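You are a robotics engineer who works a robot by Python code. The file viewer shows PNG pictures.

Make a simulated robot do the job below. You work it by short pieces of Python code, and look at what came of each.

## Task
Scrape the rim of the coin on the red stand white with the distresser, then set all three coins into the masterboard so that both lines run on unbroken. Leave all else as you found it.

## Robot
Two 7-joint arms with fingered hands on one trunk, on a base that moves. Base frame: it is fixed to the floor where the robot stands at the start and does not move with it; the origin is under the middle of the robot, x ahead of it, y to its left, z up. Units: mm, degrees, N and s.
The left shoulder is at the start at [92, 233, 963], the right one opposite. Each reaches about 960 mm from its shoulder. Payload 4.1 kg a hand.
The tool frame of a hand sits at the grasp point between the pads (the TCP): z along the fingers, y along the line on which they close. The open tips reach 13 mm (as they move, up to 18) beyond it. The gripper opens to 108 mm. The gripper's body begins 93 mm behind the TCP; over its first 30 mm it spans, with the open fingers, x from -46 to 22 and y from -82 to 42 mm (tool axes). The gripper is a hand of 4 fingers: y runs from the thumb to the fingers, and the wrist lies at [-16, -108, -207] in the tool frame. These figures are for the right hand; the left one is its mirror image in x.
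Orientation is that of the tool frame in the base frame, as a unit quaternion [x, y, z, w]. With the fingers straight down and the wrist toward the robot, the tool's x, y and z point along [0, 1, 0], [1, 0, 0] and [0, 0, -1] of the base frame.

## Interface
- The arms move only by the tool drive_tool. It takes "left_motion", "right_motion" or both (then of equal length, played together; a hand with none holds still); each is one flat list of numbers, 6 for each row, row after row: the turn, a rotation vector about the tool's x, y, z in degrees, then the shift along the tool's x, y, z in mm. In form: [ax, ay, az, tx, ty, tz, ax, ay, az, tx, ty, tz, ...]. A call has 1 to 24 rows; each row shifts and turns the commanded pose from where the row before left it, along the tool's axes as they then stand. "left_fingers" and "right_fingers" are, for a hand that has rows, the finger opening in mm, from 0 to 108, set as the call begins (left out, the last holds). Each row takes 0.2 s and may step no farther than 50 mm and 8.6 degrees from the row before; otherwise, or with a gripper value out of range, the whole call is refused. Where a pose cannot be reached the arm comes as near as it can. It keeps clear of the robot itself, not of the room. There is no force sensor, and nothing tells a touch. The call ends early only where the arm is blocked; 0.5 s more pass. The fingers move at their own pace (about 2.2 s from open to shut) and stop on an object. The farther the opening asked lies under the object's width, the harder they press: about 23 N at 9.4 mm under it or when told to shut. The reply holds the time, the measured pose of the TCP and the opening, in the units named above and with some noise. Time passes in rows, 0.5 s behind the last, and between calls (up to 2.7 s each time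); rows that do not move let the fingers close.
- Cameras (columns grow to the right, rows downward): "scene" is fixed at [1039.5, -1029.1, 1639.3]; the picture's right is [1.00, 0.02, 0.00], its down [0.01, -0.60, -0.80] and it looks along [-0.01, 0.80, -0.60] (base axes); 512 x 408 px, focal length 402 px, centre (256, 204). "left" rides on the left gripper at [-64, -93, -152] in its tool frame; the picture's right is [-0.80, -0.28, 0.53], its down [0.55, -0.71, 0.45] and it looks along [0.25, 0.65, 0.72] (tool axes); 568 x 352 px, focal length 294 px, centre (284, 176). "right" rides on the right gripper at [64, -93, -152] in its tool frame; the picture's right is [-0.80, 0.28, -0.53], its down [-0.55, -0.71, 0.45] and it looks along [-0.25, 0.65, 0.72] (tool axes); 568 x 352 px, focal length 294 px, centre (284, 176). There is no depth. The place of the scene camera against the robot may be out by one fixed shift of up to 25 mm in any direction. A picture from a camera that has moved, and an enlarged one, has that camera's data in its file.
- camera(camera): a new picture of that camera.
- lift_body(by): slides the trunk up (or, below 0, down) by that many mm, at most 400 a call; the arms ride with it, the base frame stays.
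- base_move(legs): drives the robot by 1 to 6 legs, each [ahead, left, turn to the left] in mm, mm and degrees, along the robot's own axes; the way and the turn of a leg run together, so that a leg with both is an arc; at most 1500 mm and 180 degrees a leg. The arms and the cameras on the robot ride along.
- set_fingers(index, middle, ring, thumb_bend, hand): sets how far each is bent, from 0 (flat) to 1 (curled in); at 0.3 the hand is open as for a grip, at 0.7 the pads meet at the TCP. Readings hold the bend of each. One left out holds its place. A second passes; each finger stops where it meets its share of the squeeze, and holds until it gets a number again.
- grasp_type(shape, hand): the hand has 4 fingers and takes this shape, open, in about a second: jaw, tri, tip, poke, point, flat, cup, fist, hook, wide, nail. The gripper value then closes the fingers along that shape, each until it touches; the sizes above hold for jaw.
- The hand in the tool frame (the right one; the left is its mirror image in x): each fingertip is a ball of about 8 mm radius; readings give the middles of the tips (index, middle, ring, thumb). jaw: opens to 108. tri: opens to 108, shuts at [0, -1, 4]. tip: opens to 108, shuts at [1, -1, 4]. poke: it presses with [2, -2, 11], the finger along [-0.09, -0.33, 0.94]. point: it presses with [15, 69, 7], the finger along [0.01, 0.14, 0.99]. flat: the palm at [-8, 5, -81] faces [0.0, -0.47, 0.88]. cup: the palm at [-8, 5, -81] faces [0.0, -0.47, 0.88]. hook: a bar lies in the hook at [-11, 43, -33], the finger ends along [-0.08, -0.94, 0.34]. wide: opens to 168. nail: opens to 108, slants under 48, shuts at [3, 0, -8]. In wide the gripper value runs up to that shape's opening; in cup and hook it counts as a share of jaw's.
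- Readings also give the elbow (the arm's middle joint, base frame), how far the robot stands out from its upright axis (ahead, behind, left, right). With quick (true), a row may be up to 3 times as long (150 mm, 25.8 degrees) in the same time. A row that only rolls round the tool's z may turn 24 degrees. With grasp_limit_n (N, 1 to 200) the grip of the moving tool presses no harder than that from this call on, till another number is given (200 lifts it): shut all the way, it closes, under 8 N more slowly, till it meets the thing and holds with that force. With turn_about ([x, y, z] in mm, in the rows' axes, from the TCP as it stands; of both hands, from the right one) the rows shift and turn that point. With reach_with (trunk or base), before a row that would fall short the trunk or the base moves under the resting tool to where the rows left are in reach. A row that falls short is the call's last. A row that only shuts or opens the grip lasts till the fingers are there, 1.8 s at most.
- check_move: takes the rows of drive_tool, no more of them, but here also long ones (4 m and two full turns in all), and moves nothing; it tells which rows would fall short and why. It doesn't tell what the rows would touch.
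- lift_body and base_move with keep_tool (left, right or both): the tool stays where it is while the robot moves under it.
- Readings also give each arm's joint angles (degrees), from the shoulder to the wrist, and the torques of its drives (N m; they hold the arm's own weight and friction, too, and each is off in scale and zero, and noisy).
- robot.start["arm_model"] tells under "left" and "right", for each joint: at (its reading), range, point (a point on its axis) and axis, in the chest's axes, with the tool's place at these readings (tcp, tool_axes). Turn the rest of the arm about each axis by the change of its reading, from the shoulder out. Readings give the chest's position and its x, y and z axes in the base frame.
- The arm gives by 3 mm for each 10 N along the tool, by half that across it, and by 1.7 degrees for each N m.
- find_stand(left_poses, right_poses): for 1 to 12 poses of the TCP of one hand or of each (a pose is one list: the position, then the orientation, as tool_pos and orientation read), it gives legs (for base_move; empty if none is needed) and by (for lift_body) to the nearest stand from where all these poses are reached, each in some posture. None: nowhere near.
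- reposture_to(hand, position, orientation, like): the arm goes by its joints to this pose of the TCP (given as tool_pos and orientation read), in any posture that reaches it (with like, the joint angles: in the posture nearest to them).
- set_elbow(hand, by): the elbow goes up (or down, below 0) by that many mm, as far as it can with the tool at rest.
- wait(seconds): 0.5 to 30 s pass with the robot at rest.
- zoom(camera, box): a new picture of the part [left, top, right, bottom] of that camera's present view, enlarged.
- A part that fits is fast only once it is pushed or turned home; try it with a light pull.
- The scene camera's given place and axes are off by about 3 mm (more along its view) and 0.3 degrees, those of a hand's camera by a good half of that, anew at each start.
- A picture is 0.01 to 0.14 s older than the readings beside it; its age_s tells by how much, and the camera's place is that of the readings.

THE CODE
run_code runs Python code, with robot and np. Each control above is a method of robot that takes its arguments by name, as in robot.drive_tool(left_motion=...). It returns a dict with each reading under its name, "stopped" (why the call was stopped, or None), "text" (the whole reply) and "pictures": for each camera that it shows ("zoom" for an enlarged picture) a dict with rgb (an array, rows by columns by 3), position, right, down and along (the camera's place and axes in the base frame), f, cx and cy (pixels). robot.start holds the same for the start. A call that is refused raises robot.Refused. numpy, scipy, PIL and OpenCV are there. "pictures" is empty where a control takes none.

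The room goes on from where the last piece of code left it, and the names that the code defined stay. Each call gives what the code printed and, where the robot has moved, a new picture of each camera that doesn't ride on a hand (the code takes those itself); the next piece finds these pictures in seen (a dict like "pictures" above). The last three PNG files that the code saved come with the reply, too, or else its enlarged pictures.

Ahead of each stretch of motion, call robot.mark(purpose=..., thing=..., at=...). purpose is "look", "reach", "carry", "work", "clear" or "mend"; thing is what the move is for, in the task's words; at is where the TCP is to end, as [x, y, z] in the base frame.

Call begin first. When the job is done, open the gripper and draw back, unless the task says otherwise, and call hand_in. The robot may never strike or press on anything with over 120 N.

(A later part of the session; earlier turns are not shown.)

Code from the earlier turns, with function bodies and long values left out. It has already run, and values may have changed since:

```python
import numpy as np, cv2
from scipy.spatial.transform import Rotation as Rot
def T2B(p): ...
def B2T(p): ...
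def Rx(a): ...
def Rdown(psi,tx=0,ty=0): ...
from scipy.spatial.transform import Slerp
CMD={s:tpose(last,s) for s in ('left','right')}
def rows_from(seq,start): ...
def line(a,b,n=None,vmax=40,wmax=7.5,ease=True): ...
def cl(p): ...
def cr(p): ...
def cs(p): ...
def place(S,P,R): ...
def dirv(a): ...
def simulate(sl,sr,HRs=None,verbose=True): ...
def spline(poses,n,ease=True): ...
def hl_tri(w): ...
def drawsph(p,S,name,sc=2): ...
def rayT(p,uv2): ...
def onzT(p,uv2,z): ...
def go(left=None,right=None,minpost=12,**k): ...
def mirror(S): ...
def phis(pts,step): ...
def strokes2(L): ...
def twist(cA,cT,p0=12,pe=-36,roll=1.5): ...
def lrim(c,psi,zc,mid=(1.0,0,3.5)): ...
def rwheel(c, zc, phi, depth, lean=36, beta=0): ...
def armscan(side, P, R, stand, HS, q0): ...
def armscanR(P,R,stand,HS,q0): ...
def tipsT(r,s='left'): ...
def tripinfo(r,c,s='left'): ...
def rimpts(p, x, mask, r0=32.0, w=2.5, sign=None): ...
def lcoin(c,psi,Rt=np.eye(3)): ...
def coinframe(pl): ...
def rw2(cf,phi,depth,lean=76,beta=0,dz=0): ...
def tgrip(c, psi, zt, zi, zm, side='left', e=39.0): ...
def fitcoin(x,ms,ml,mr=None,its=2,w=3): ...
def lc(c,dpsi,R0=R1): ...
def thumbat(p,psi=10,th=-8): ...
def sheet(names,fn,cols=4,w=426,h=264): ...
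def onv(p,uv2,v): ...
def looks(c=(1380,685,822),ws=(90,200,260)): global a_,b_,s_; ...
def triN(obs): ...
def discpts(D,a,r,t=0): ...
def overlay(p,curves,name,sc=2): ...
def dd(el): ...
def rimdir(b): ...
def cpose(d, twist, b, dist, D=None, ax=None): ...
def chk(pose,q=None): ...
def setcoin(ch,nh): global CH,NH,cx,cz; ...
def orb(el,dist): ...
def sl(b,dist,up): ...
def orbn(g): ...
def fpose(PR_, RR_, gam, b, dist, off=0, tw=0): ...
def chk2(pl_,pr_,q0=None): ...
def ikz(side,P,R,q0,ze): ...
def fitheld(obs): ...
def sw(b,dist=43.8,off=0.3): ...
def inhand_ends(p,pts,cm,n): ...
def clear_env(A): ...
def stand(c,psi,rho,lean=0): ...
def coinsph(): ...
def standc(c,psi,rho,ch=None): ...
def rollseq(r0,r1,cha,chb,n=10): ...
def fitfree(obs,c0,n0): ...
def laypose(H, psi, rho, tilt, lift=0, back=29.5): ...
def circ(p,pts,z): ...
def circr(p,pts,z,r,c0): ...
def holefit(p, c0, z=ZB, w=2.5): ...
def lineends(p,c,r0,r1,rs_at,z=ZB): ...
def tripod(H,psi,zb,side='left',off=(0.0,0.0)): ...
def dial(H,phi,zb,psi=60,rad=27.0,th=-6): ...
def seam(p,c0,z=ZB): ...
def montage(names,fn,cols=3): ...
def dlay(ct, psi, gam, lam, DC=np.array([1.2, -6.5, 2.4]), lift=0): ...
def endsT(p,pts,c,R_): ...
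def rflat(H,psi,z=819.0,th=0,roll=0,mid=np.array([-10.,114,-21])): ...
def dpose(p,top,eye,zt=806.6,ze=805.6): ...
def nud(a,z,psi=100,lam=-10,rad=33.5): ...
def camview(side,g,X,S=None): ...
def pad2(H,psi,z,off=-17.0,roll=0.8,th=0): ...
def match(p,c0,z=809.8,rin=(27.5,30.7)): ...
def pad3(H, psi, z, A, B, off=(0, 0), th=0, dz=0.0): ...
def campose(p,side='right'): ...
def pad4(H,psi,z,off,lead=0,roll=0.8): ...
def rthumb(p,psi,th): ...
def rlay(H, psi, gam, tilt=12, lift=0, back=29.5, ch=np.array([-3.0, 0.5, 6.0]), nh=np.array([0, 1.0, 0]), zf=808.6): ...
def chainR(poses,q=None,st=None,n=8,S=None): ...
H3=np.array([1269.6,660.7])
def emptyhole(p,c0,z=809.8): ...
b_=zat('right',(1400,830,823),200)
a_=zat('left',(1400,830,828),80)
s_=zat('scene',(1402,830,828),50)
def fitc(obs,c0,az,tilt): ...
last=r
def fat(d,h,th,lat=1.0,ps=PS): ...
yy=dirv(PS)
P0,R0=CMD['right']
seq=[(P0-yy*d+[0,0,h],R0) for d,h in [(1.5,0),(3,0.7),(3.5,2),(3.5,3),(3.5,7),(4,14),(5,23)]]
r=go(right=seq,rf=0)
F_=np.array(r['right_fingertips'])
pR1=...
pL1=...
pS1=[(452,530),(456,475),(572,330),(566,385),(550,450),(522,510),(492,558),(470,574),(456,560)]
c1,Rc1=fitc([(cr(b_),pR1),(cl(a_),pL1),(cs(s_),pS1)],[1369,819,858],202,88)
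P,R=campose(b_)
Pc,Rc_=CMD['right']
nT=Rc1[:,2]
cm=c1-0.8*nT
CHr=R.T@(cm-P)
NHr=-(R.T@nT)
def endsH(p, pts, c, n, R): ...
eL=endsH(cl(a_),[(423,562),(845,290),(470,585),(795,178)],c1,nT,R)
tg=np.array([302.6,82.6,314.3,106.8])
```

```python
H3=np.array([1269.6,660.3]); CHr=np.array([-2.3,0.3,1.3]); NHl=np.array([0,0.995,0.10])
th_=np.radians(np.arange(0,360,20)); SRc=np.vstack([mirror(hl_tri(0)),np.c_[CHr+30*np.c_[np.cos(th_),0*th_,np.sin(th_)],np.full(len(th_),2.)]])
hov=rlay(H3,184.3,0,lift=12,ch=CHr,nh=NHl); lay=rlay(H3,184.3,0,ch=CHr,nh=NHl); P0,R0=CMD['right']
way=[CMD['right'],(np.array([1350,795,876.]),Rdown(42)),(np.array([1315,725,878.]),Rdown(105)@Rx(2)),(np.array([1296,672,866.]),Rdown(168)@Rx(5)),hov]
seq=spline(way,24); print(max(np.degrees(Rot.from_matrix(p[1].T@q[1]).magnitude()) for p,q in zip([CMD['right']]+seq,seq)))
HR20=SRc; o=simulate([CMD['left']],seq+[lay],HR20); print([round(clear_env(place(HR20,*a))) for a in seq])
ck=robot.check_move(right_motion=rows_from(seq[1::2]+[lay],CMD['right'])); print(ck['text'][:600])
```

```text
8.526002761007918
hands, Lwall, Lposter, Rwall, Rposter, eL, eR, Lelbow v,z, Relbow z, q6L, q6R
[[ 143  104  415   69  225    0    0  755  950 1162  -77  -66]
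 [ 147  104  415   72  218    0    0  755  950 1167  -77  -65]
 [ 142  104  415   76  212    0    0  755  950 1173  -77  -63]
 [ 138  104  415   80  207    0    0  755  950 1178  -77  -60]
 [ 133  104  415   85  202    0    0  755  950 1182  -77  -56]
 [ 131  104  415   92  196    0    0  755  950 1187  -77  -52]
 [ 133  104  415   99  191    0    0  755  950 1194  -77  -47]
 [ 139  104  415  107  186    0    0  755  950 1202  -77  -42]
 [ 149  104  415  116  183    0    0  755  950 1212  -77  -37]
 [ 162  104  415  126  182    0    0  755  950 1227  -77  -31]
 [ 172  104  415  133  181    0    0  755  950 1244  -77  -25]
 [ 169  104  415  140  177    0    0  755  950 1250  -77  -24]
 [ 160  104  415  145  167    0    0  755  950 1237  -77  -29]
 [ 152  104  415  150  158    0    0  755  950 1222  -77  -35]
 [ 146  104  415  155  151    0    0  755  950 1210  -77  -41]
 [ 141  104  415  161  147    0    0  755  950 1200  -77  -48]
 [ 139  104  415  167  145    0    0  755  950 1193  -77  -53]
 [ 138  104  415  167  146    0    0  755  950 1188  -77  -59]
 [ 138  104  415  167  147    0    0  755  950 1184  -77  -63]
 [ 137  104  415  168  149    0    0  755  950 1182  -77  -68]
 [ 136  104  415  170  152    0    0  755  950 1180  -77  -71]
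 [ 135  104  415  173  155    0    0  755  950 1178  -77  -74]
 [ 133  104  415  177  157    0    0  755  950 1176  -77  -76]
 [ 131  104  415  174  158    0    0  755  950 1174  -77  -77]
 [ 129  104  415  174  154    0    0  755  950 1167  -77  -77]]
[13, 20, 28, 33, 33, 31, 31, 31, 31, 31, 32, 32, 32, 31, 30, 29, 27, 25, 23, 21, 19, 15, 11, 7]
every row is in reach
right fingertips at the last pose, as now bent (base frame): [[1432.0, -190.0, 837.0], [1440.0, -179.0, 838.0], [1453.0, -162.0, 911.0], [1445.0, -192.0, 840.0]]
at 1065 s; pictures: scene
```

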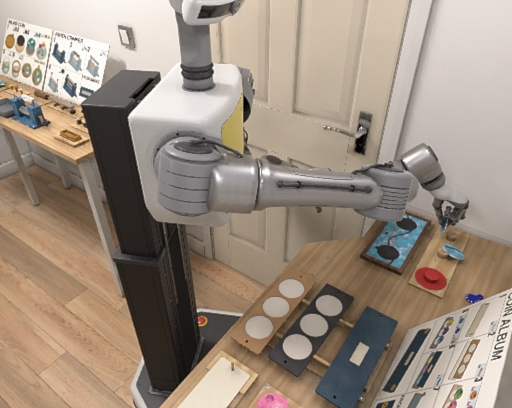

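```python
r=go(right=seq); print(r['right_fingertips'])
looks((1285,660,835),(80,260,120))
P,R=campose(b_); Pc,Rc_=CMD['right']; print('settled',(P-Pc).round(1),np.degrees(Rot.from_matrix(R@Rc_.T).as_rotvec()).round(2))
```

```text
least gap hands 131.0 right to wall/poster 69.0 145.0 right elbow z 1162.0
{'time': 1070.7, 'stopped': None}
left T [1068.72  707.69  877.6 ] psi 45.3 z [ 44.5  32.  -83.6] w 101.8 q [-14.  46. -55. 139. -56. -78.  88.] elbow [613. 753. 948.]
right T [1291.22  661.13  852.7 ] psi -175.8 z [ 10.9   0.1 -99.4] w 0.3 q [ 83.  12. -84.  69. 117. -76. -92.] elbow [1342.  355. 1184.]
right err [-1.47  1.4  -0.62] [-0.41 -0.01 -0.12]
[[9.8, 5.8, 4.4], [-9.0, 4.6, 3.5], [-26.9, -4.1, -70.9], [1.4, -5.6, 2.7]]
settled [-0.4 -0.3 -0.9] [-0.36 -0.01  0.05]
at 1071 s; pictures: scene, s.png, b.png, a.png
```

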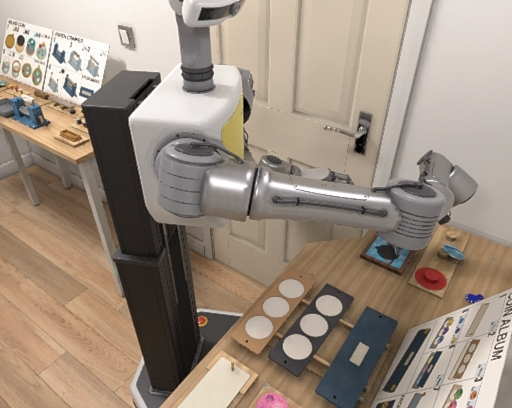

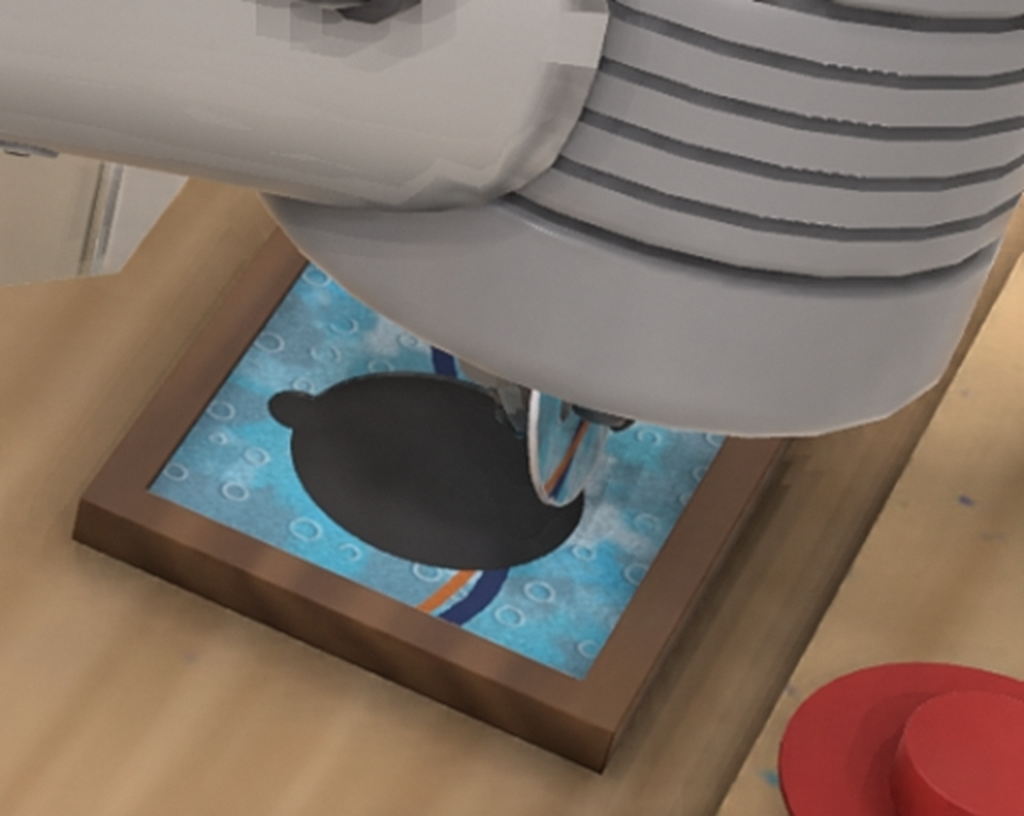

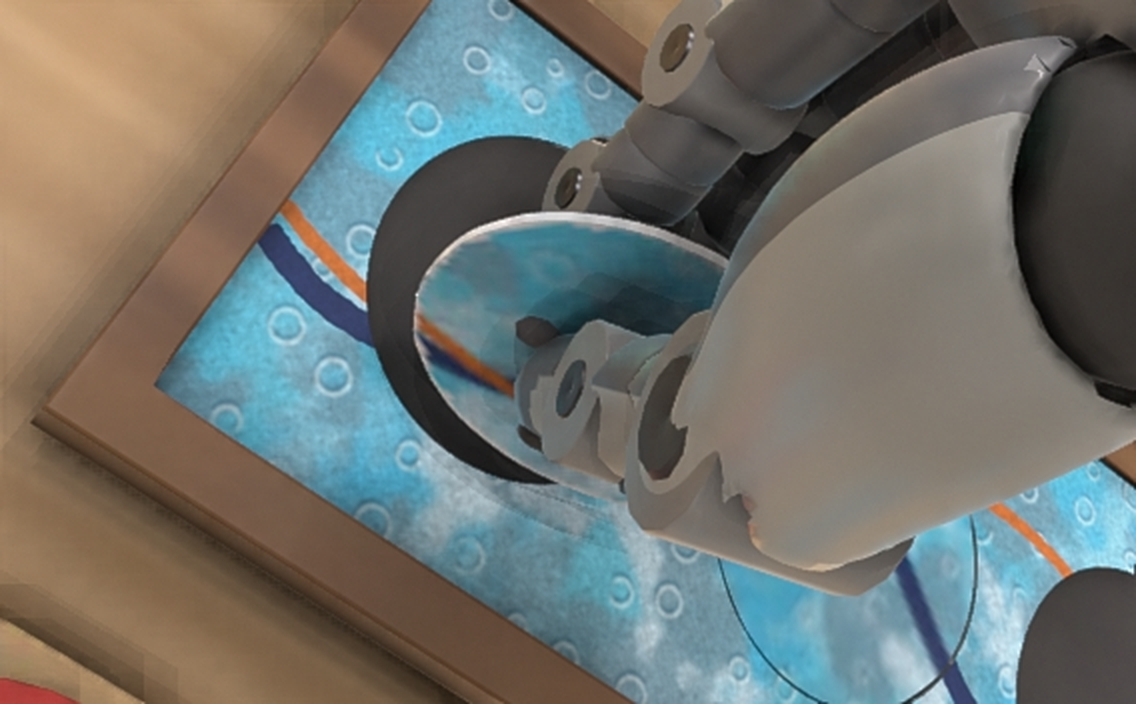

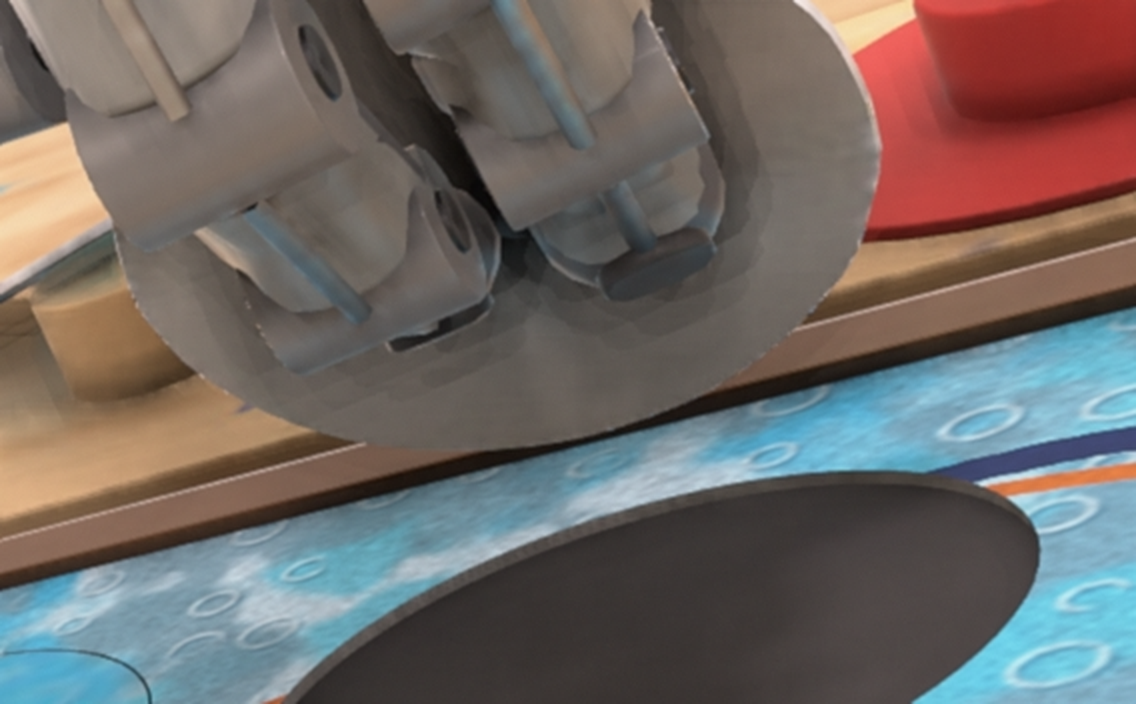

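```python
hR=[(565,146),(510,135),(450,146),(400,185),(372,245),(368,310),(385,375),(425,432),(480,470),(545,483)]
hL=[(287,702),(340,655),(420,600),(520,548),(640,505),(760,479),(860,471),(950,478),(1010,498),(1039,540),(1025,590),(980,645),(915,702)]
hS=[(440,374),(385,371),(335,383),(291,435),(300,478),(340,522),(400,555),(470,569),(530,562),(570,538),(584,505)]
for z in (809,810,811): print(z,circ(cr(b_),hR,z),circ(cl(a_),hL,z),circ(cs(s_),hS,z))
pR=[(418,310),(425,278),(450,248),(490,228),(545,219),(610,224),(670,242),(722,268),(424,355),(450,405),(495,447),(555,480),(615,499)]
pL=[(116,240),(140,310),(200,377),(280,420),(380,446),(480,450),(590,437),(700,398),(790,335),(850,260),(877,170),(862,80),(815,15)]
pS=[(538,395),(536,440),(540,475),(552,498),(570,500),(588,485),(602,455)]
c1,Rc1=fitc([(cr(b_),pR),(cl(a_),pL),(cs(s_),pS)],[1293,662,852],10,78); print('in hand',(R.T@(c1-0.5*Rc1[:,2]-P)).round(1),(-(R.T@Rc1[:,2])).round(2))
c1b,Rb=fitc([(cr(b_),pR),(cl(a_),pL)],[1293,662,852],10,78)
cm=P+R@CHr; print('by the hand',cm.round(1))
```

```text
809 (array([1267.8,  657.8,   32.3]), np.float64(0.2)) (array([1271.9,  660.8,   31.6]), np.float64(0.5)) (array([1270.4,  661.7,   32.2]), np.float64(0.4))
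810 (array([1268.3,  657.5,   32.1]), np.float64(0.2)) (array([1270. ,  660.1,   31.4]), np.float64(0.5)) (array([1270.6,  660.6,   32.2]), np.float64(0.4))
811 (array([1268.8,  657.2,   31.9]), np.float64(0.2)) (array([1268.1,  659.5,   31.2]), np.float64(0.5)) (array([1270.8,  659.5,   32.1]), np.float64(0.4))
centre [1291.82  665.04  850.96] normal [0.96 0.04 0.26] tilt 74.9 res 2.92 low [1300.13  665.44  820.06] high [1283.51  664.63  881.86]
falls toward 2.4
in hand [-5.7  0.7  1.5] [-0.03  0.99  0.15]
centre [1291.13  665.    850.94] normal [ 0.97 -0.    0.24] tilt 75.9 res 2.28 low [1298.94  665.02  819.91] high [1283.32  664.98  881.97]
falls toward 0.0
by the hand [1291.9  661.7  851.1]
at 1071 s; pictures: none, as the robot has not moved
```

```python
P0,R0=CMD['right']; tg=(P0+[-1.2,-2.6,-11.6],R0); y=dirv(184.3)
robot.mark(purpose='carry',thing='coin from the far brown stand, into the near hole',at=list(T2B(tg[0])))
r=go(right=line(CMD['right'],tg,n=4),quiet=True)
looks((1285,660,825),(80,260,120)); P,R=campose(b_); print('settled',(P-CMD['right'][0]).round(1))
```

```text
least gap hands 129.0 right to wall/poster 174.0 157.0 right elbow z 1176.0
right err [-0.51  3.47 -0.92] [-0.26  0.04 -0.11]
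settled [-2.2  2.2 -0.8]
at 1072 s; pictures: scene, s.png, b.png, a.png
```

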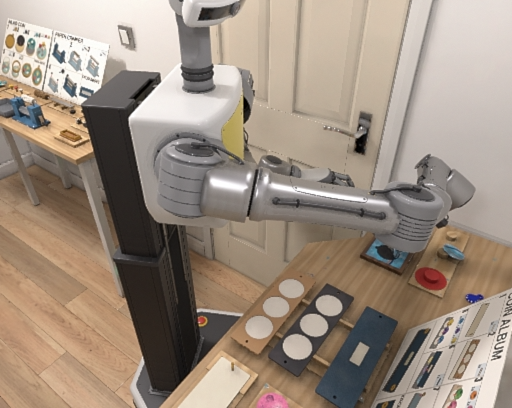

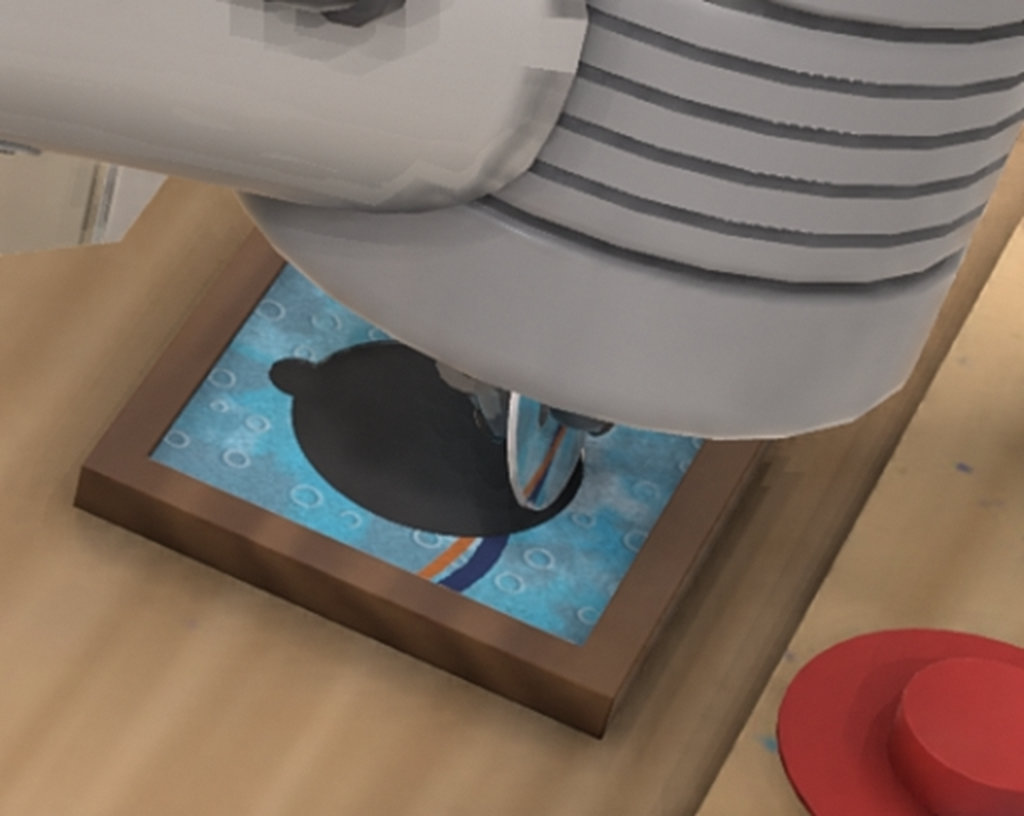

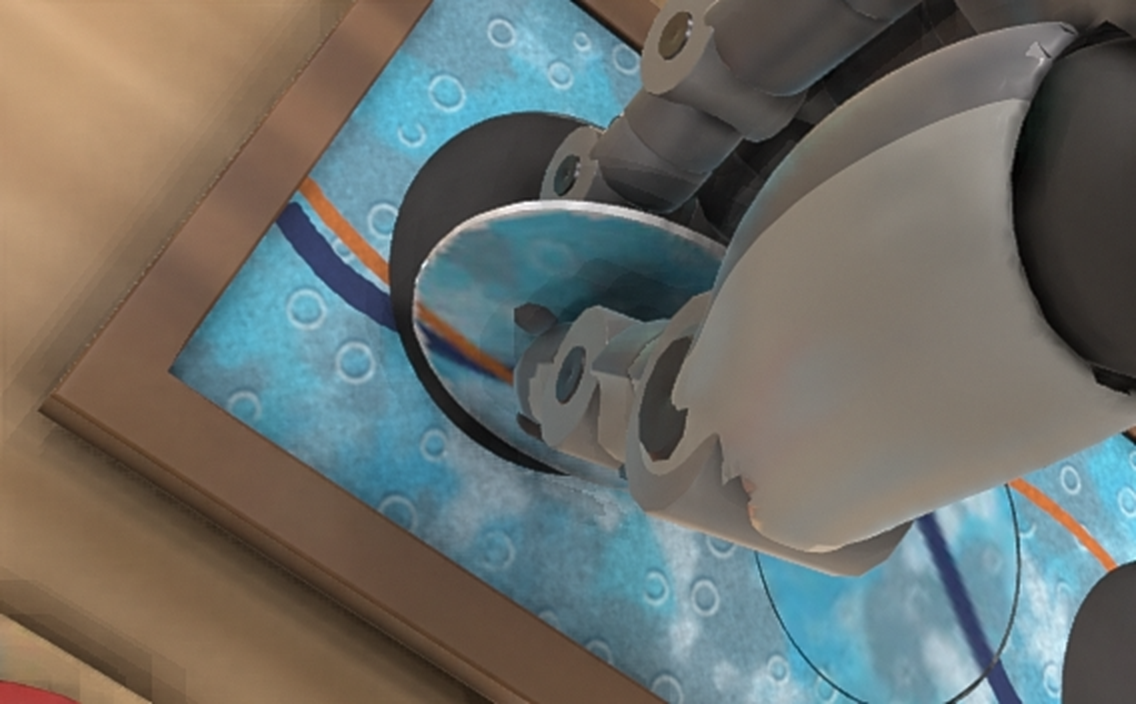

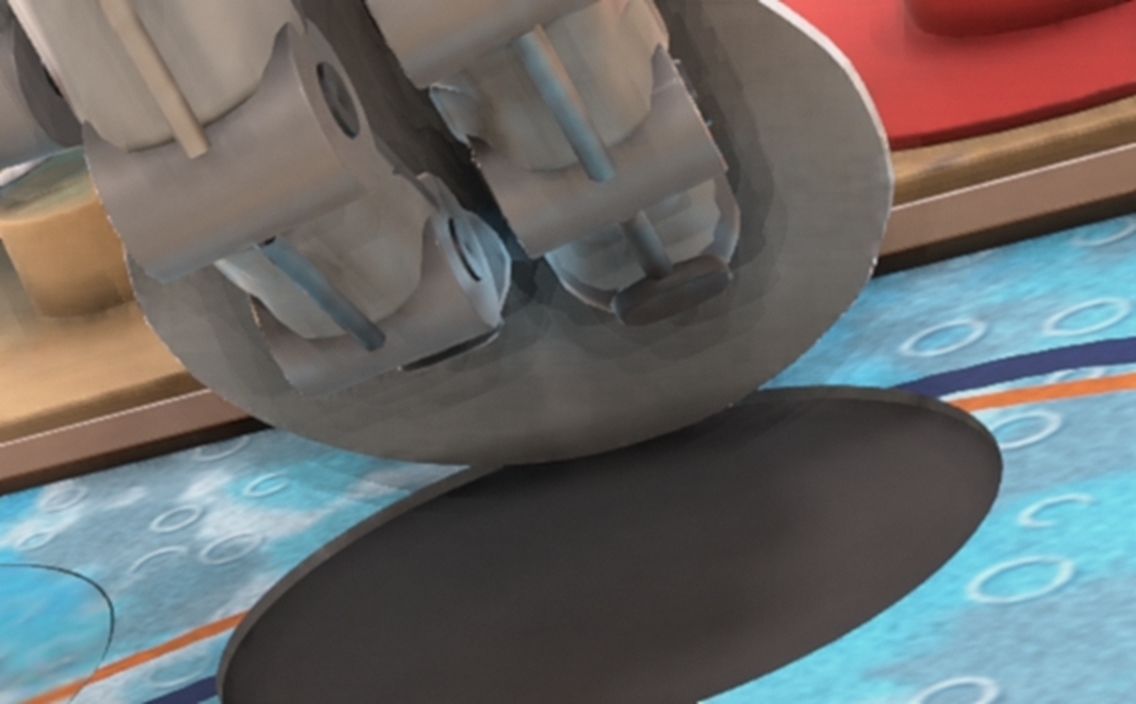

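```python
hR=[(600,124),(540,111),(470,123),(420,165),(393,230),(392,300),(410,365),(445,420),(500,460),(560,474)]
hL=[(217,690),(232,640),(280,583),(350,527),(440,480),(800,387),(880,388),(950,402),(1000,450),(990,500),(945,560),(860,625),(760,680)]
hS=[(400,341),(340,350),(293,405),(302,447),(342,490),(400,522),(470,536),(530,529),(570,505),(584,470)]
for z in (809,810): print(z,circ(cr(b_),hR,z),circ(cl(a_),hL,z),circ(cs(s_),hS,z))
pR=[(416,298),(423,266),(448,236),(488,216),(543,207),(608,212),(668,230),(722,256),(422,343),(448,393),(493,435),(553,468),(613,487)]
pL=[(128,260),(150,325),(210,392),(290,434),(390,460),(490,464),(600,452),(710,413),(800,352),(860,278),(888,190),(874,100),(825,32)]
pS=[(518,400),(516,445),(520,480),(532,503),(550,505),(568,490),(582,460)]
c1,Rc1=fitc([(cr(b_),pR),(cl(a_),pL),(cs(s_),pS)],[1289,664,840],5,76)
print('by the hand',(P+R@CHr).round(1))
def rimring(c,n):
    e1=np.cross(n,[0,0,1.]); e1/=np.linalg.norm(e1); e2=np.cross(n,e1); t=np.linspace(0,2*np.pi,90); return c+32*(np.outer(np.cos(t),e1)+np.outer(np.sin(t),e2))
print(last['right_joint torques'])
```

```text
809 (array([1266.8,  658.8,   32.5]), np.float64(0.4)) (array([1271.5,  661.4,   32.1]), np.float64(0.5)) (array([1270.5,  661.6,   32. ]), np.float64(0.6))
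810 (array([1267.4,  658.5,   32.3]), np.float64(0.4)) (array([1269.6,  660.7,   31.9]), np.float64(0.5)) (array([1270.8,  660.5,   32. ]), np.float64(0.6))
centre [1289.46  664.03  840.01] normal [0.97 0.04 0.25] tilt 75.4 res 3.43 low [1297.49  664.46  809.03] high [1281.43  663.6   870.98]
falls toward 2.6
by the hand [1288.9  661.6  839.5]
[22.46, 7.94, 11.25, 0.48, -0.34, -0.03, -0.05]
at 1072 s; pictures: none, as the robot has not moved
```

```python
P0,R0=CMD['right']; P0=P0+[0.5,-1.0,-0.3]
seq=[(P0+y*k+[0,0,-dz],R0) for k,dz in [(0,0),(0,0),(0,0),(0,0),(0,0.3),(0.3,0.7),(0.6,1.2),(1,1.8)]]
robot.mark(purpose='clear',thing='coin in the near hole',at=list(T2B(seq[-1][0])))
HR20=mirror(hl_tri(70)); r=go(right=seq,rf=70); print(r['right_fingertips']); print(tipsT(r,'right').round(1))
looks((1270,660,820),(80,260,140))
```

```text
least gap hands 129.0 right to wall/poster 177.0 155.0 right elbow z 1174.0
{'time': 1074.1, 'stopped': None}
left T [1068.72  707.69  877.6 ] psi 45.3 z [ 44.5  32.  -83.6] w 101.8 q [-14.  46. -55. 139. -56. -78.  88.] elbow [613. 753. 948.]
right T [1292.23  658.79  838.5 ] psi -175.8 z [ 10.7   0.2 -99.4] w 70.2 q [ 81.  12. -85.  69. 116. -76. -92.] elbow [1339.  359. 1174.]
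right err [ 1.23  2.73 -1.12] [-0.36  0.09 -0.12]
[[9.9, 42.6, 4.9], [-9.0, 42.0, 4.2], [-27.3, -8.5, -60.0], [-4.7, -43.1, 3.2]]
[[1251.2  645.8  829.1]
 [1250.4  664.7  829.8]
 [1292.2  686.5  898.9]
 [1335.   666.6  839.9]]
at 1074 s; pictures: scene, s.png, b.png, a.png
```

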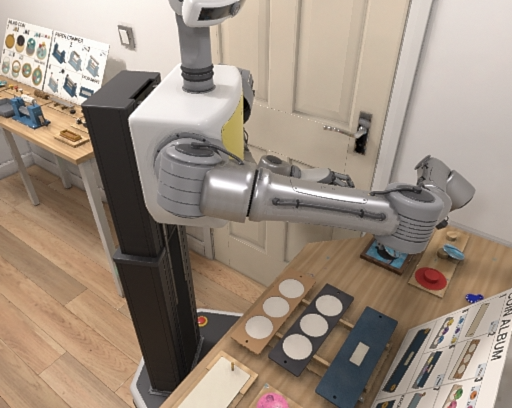

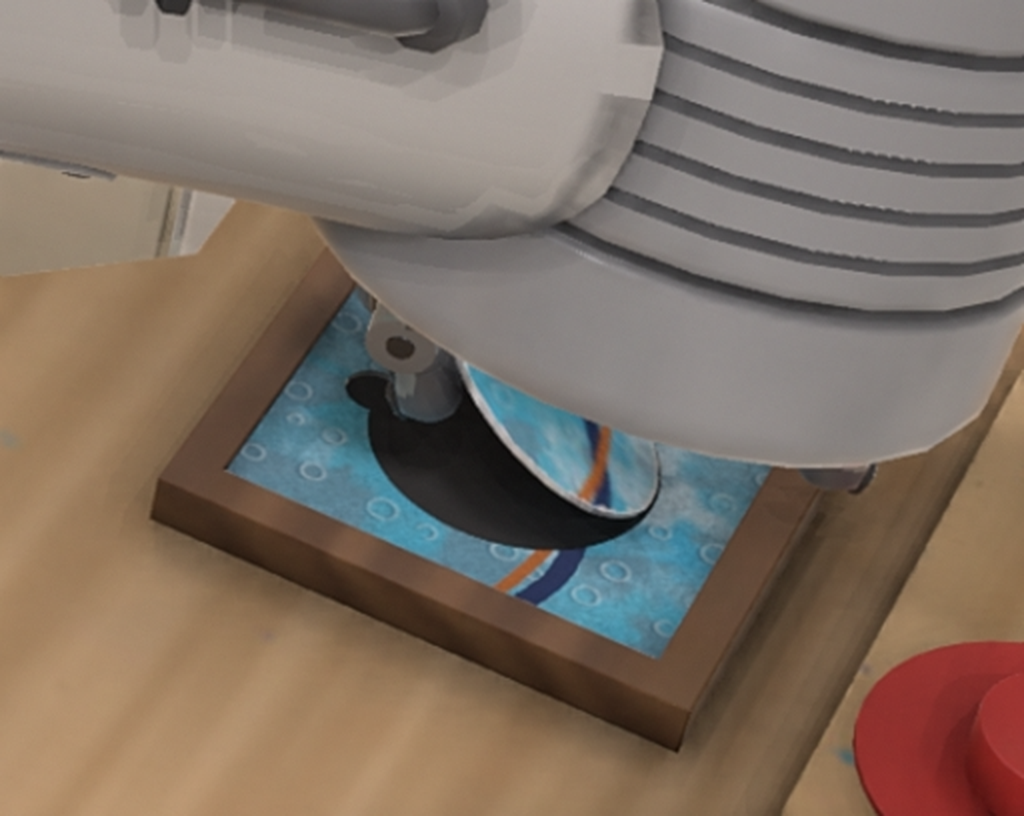

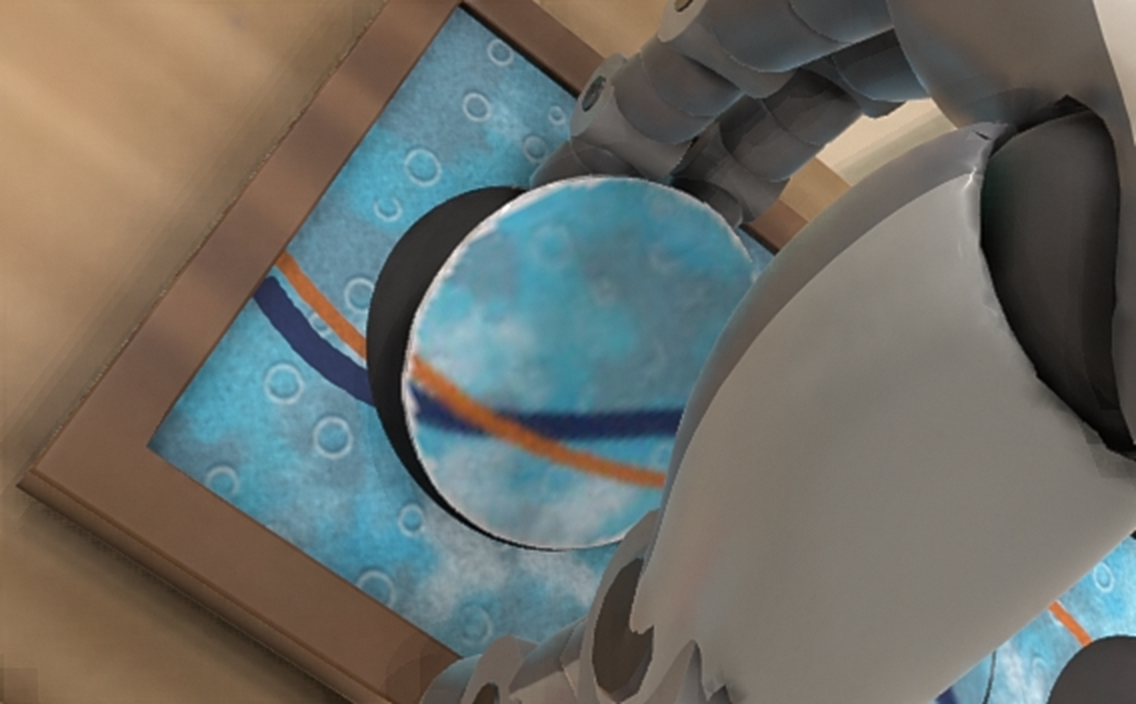

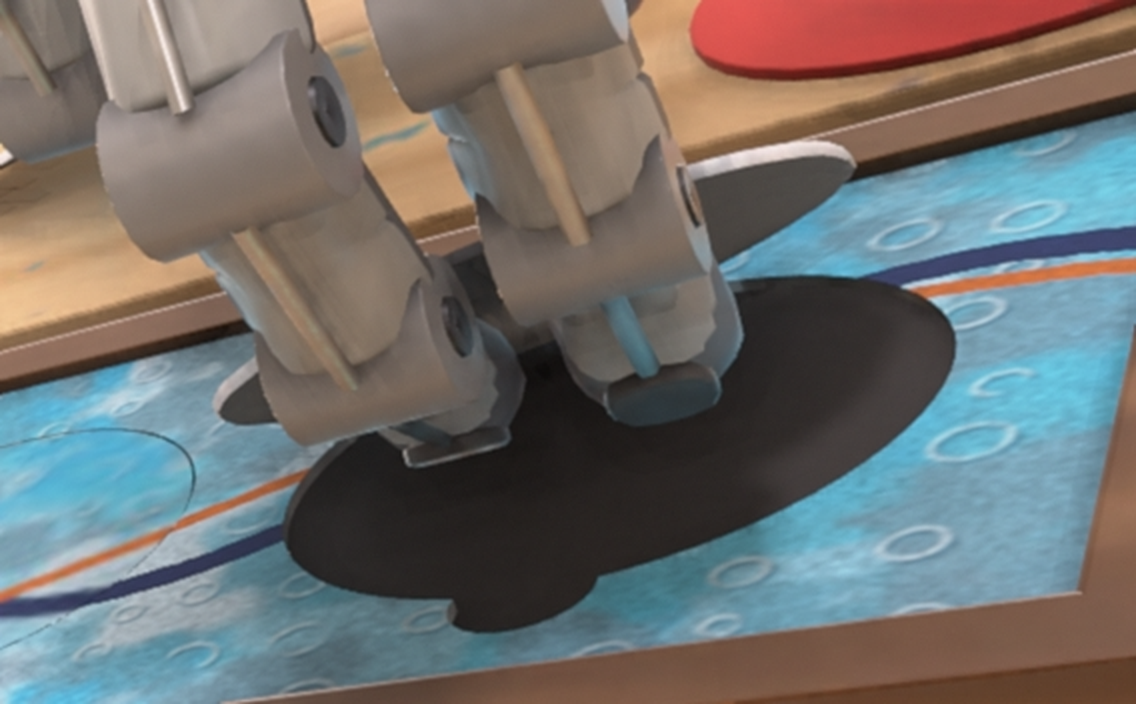

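```python
pR=[(409,385),(418,320),(447,258),(495,212),(550,184),(610,177),(670,188),(720,217),(752,262),(415,440),(440,490),(490,530),(550,547),(620,541)]
pS=[(467,366),(490,410),(530,460),(575,497),(615,513),(645,505),(658,480),(654,447)]
c1,Rc1=fitc([(cr(b_),pR),(cs(s_),pS)],[1274,660,827],4,33)
cR,RcR=fitc([(cr(b_),pR)],[1274,660,827],4,33)
print('right',endsT(cr(b_),[(411,363),(410,395)],cR,RcR),'scene',endsT(cs(s_),[(584,499),(602,509)],c1,Rc1))
hR=[(520,187),(460,197),(405,235),(372,300),(368,370),(388,440),(425,495),(480,535),(550,552)]
print(circ(cr(b_),hR,809.8)); h=circ(cr(b_),hR,809.8)[0]
for q in [(367,357),(372,392)]:
    X=onzT(cr(b_),q,809.8); print(np.degrees(np.arctan2(X[1]-h[1],X[0]-h[0]))%360)
```

```text
centre [1274.78  661.56  830.28] normal [0.53 0.24 0.82] tilt 35.4 res 1.16 low [1298.58  672.29  811.76] high [1250.99  650.83  848.79]
falls toward 24.2
centre [1271.18  663.37  824.29] normal [0.52 0.16 0.84] tilt 33.2 res 0.46 low [1296.82  671.08  806.76] high [1245.54  655.66  841.81]
falls toward 16.8
right [(304.5, 31.4), (314.0, 31.5)] scene [(306.9, 31.4), (317.1, 32.1)]
(array([1268.7,  659. ,   32.4]), np.float64(0.1))
304.00119095265165
314.25085121603917
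at 1074 s; pictures: none, as the robot has not moved
```

```python
P0,R0=CMD['right']
seq=[(P0+y*k+[0,0,-dz],R0) for k,dz in [(0,1.5),(1,3),(3,4),(6,4.3),(9,4.3),(11,4.0)]]
HR20=mirror(hl_tri(100)); r=go(right=seq,rf=100); print(tipsT(r,'right').round(1))
looks((1270,660,815),(80,260,140))
match(cr(b_),H3); match(cl(a_),H3);
```

```text
least gap hands 116.0 right to wall/poster 177.0 154.0 right elbow z 1172.0
{'time': 1075.4, 'stopped': None}
left T [1068.72  707.69  877.6 ] psi 45.3 z [ 44.5  32.  -83.6] w 101.8 q [-14.  46. -55. 139. -56. -78.  88.] elbow [613. 753. 948.]
right T [1281.48  657.47  834.8 ] psi -175.8 z [ 10.9   0.1 -99.4] w 102.5 q [ 81.  12. -85.  70. 116. -74. -91.] elbow [1340.  355. 1172.]
right err [ 1.46  2.24 -0.82] [-0.41 -0.01 -0.12]
[[1225.2  645.   823.5]
 [1225.   663.   825. ]
 [1281.4  685.3  895.2]
 [1339.7  668.1  838.4]]
hole [1266.5  660.    32.3] 55 coin {'orange': [300.1], 'blue': [306.3]} board {'orange': [], 'blue': []}
hole [1270.   660.9   31.7] 47 coin {'orange': [], 'blue': []} board {'orange': [303.7], 'blue': [315.2]}
at 1075 s; pictures: scene, s.png, b.png, a.png
```

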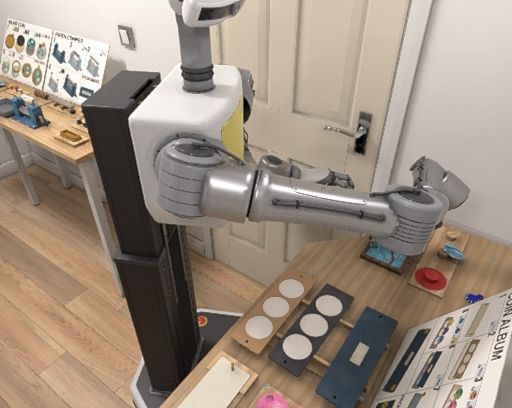

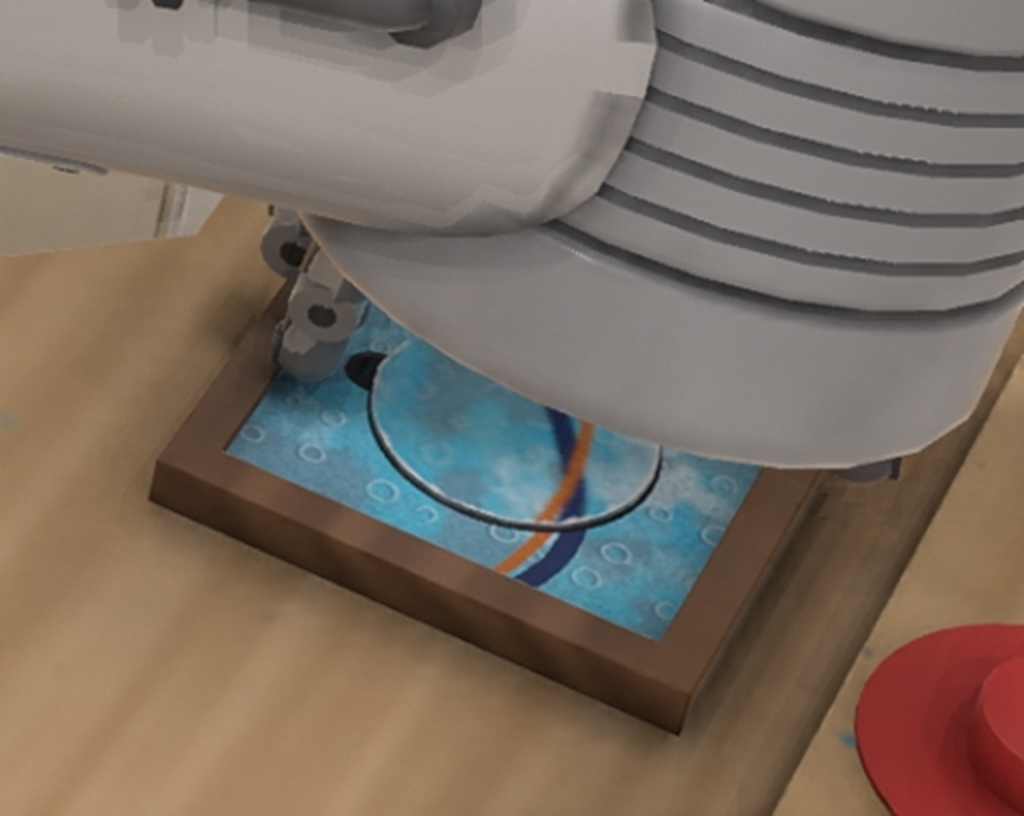

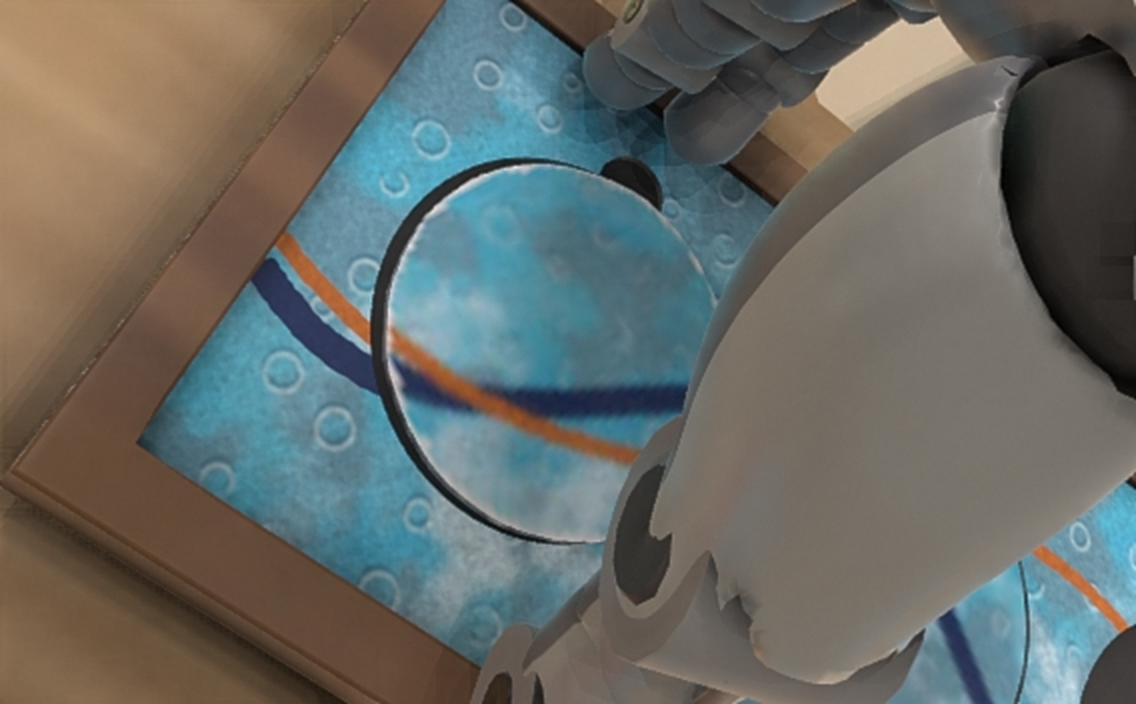

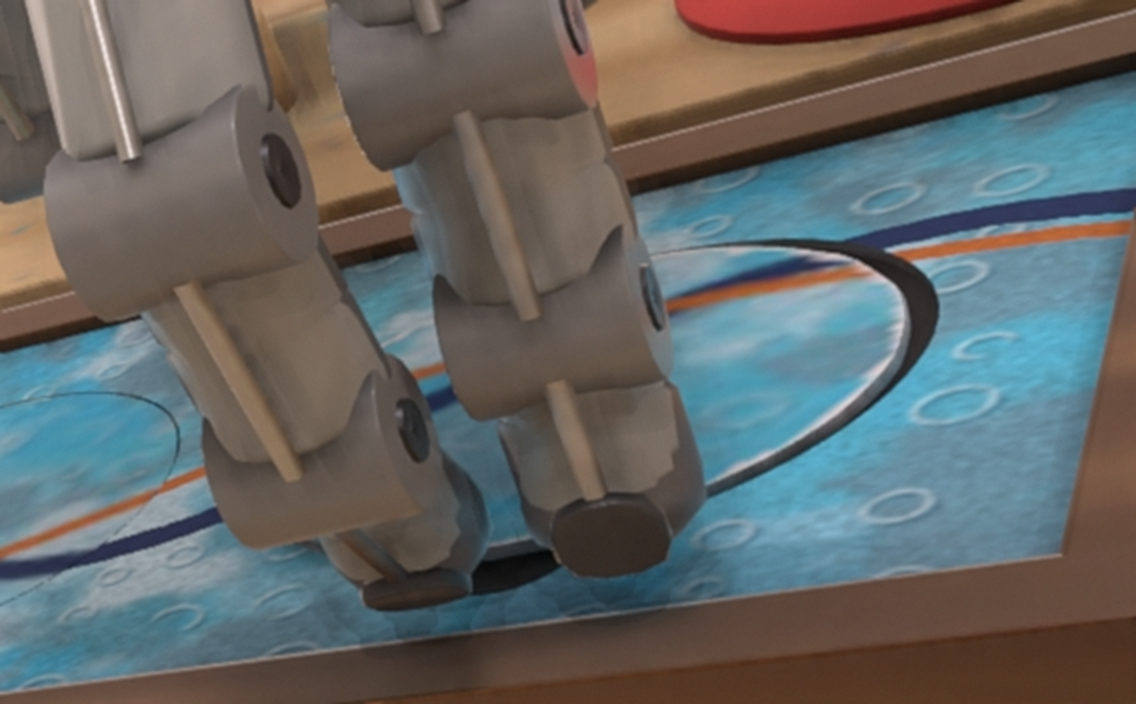

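```python
THr=np.array([-5.3,-57.3,4.3]); P0,R0=CMD['right']
hov=rthumb([1269.6,662.5,833],112,-9); slr=Slerp([0,1],Rot.from_matrix([R0,hov[1]]))
way=[CMD['right'],(P0+[-2,2,13],slr(0.06).as_matrix()),(np.array([1262,692,852.]),slr(0.6).as_matrix()),hov]
seq=spline(way,13); print([round(clear_env(place(HR20,*a))) for a in seq],max(np.degrees(Rot.from_matrix(p[1].T@q[1]).magnitude()) for p,q in zip([CMD['right']]+seq,seq)))
robot.mark(purpose='reach',thing='coin in the near hole, to slide it home',at=list(T2B(rthumb([1269.6,662.5,819],112,-9)[0])))
r=go(right=seq); print(r['right_fingertips'],tipsT(r,'right').round(1))
looks((1270,660,815),(80,260,140))
```

```text
[14, 18, 20, 22, 24, 25, 24, 22, 20, 18, 15, 13, 11] 7.1651388600028465
least gap hands 81.0 right to wall/poster 134.0 129.0 right elbow z 1137.0
{'time': 1078.7, 'stopped': None}
left T [1068.64  707.64  877.6 ] psi 45.3 z [ 44.5  32.  -83.6] w 101.8 q [-14.  46. -55. 138. -57. -77.  88.] elbow [616. 750. 949.]
right T [1243.44  713.35  845.9 ] psi 111.9 z [ -5.8  14.1 -98.8] w 102.5 q [ 77.  24. -97.  97.  60. -21.  20.] elbow [1377.  280. 1160.]
right err [-0.3   0.99 -0.31] [-0.23 -0.05 -0.05]
[[8.3, 57.9, 5.1], [-9.0, 58.9, 4.2], [-27.3, -8.5, -60.0], [-6.3, -58.9, 2.8]] [[1214.1  764.   849.7]
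 [1229.8  771.3  850.7]
 [1275.4  707.3  903.9]
 [1270.9  662.1  834.2]]
at 1079 s; pictures: scene, s.png, b.png, a.png
```

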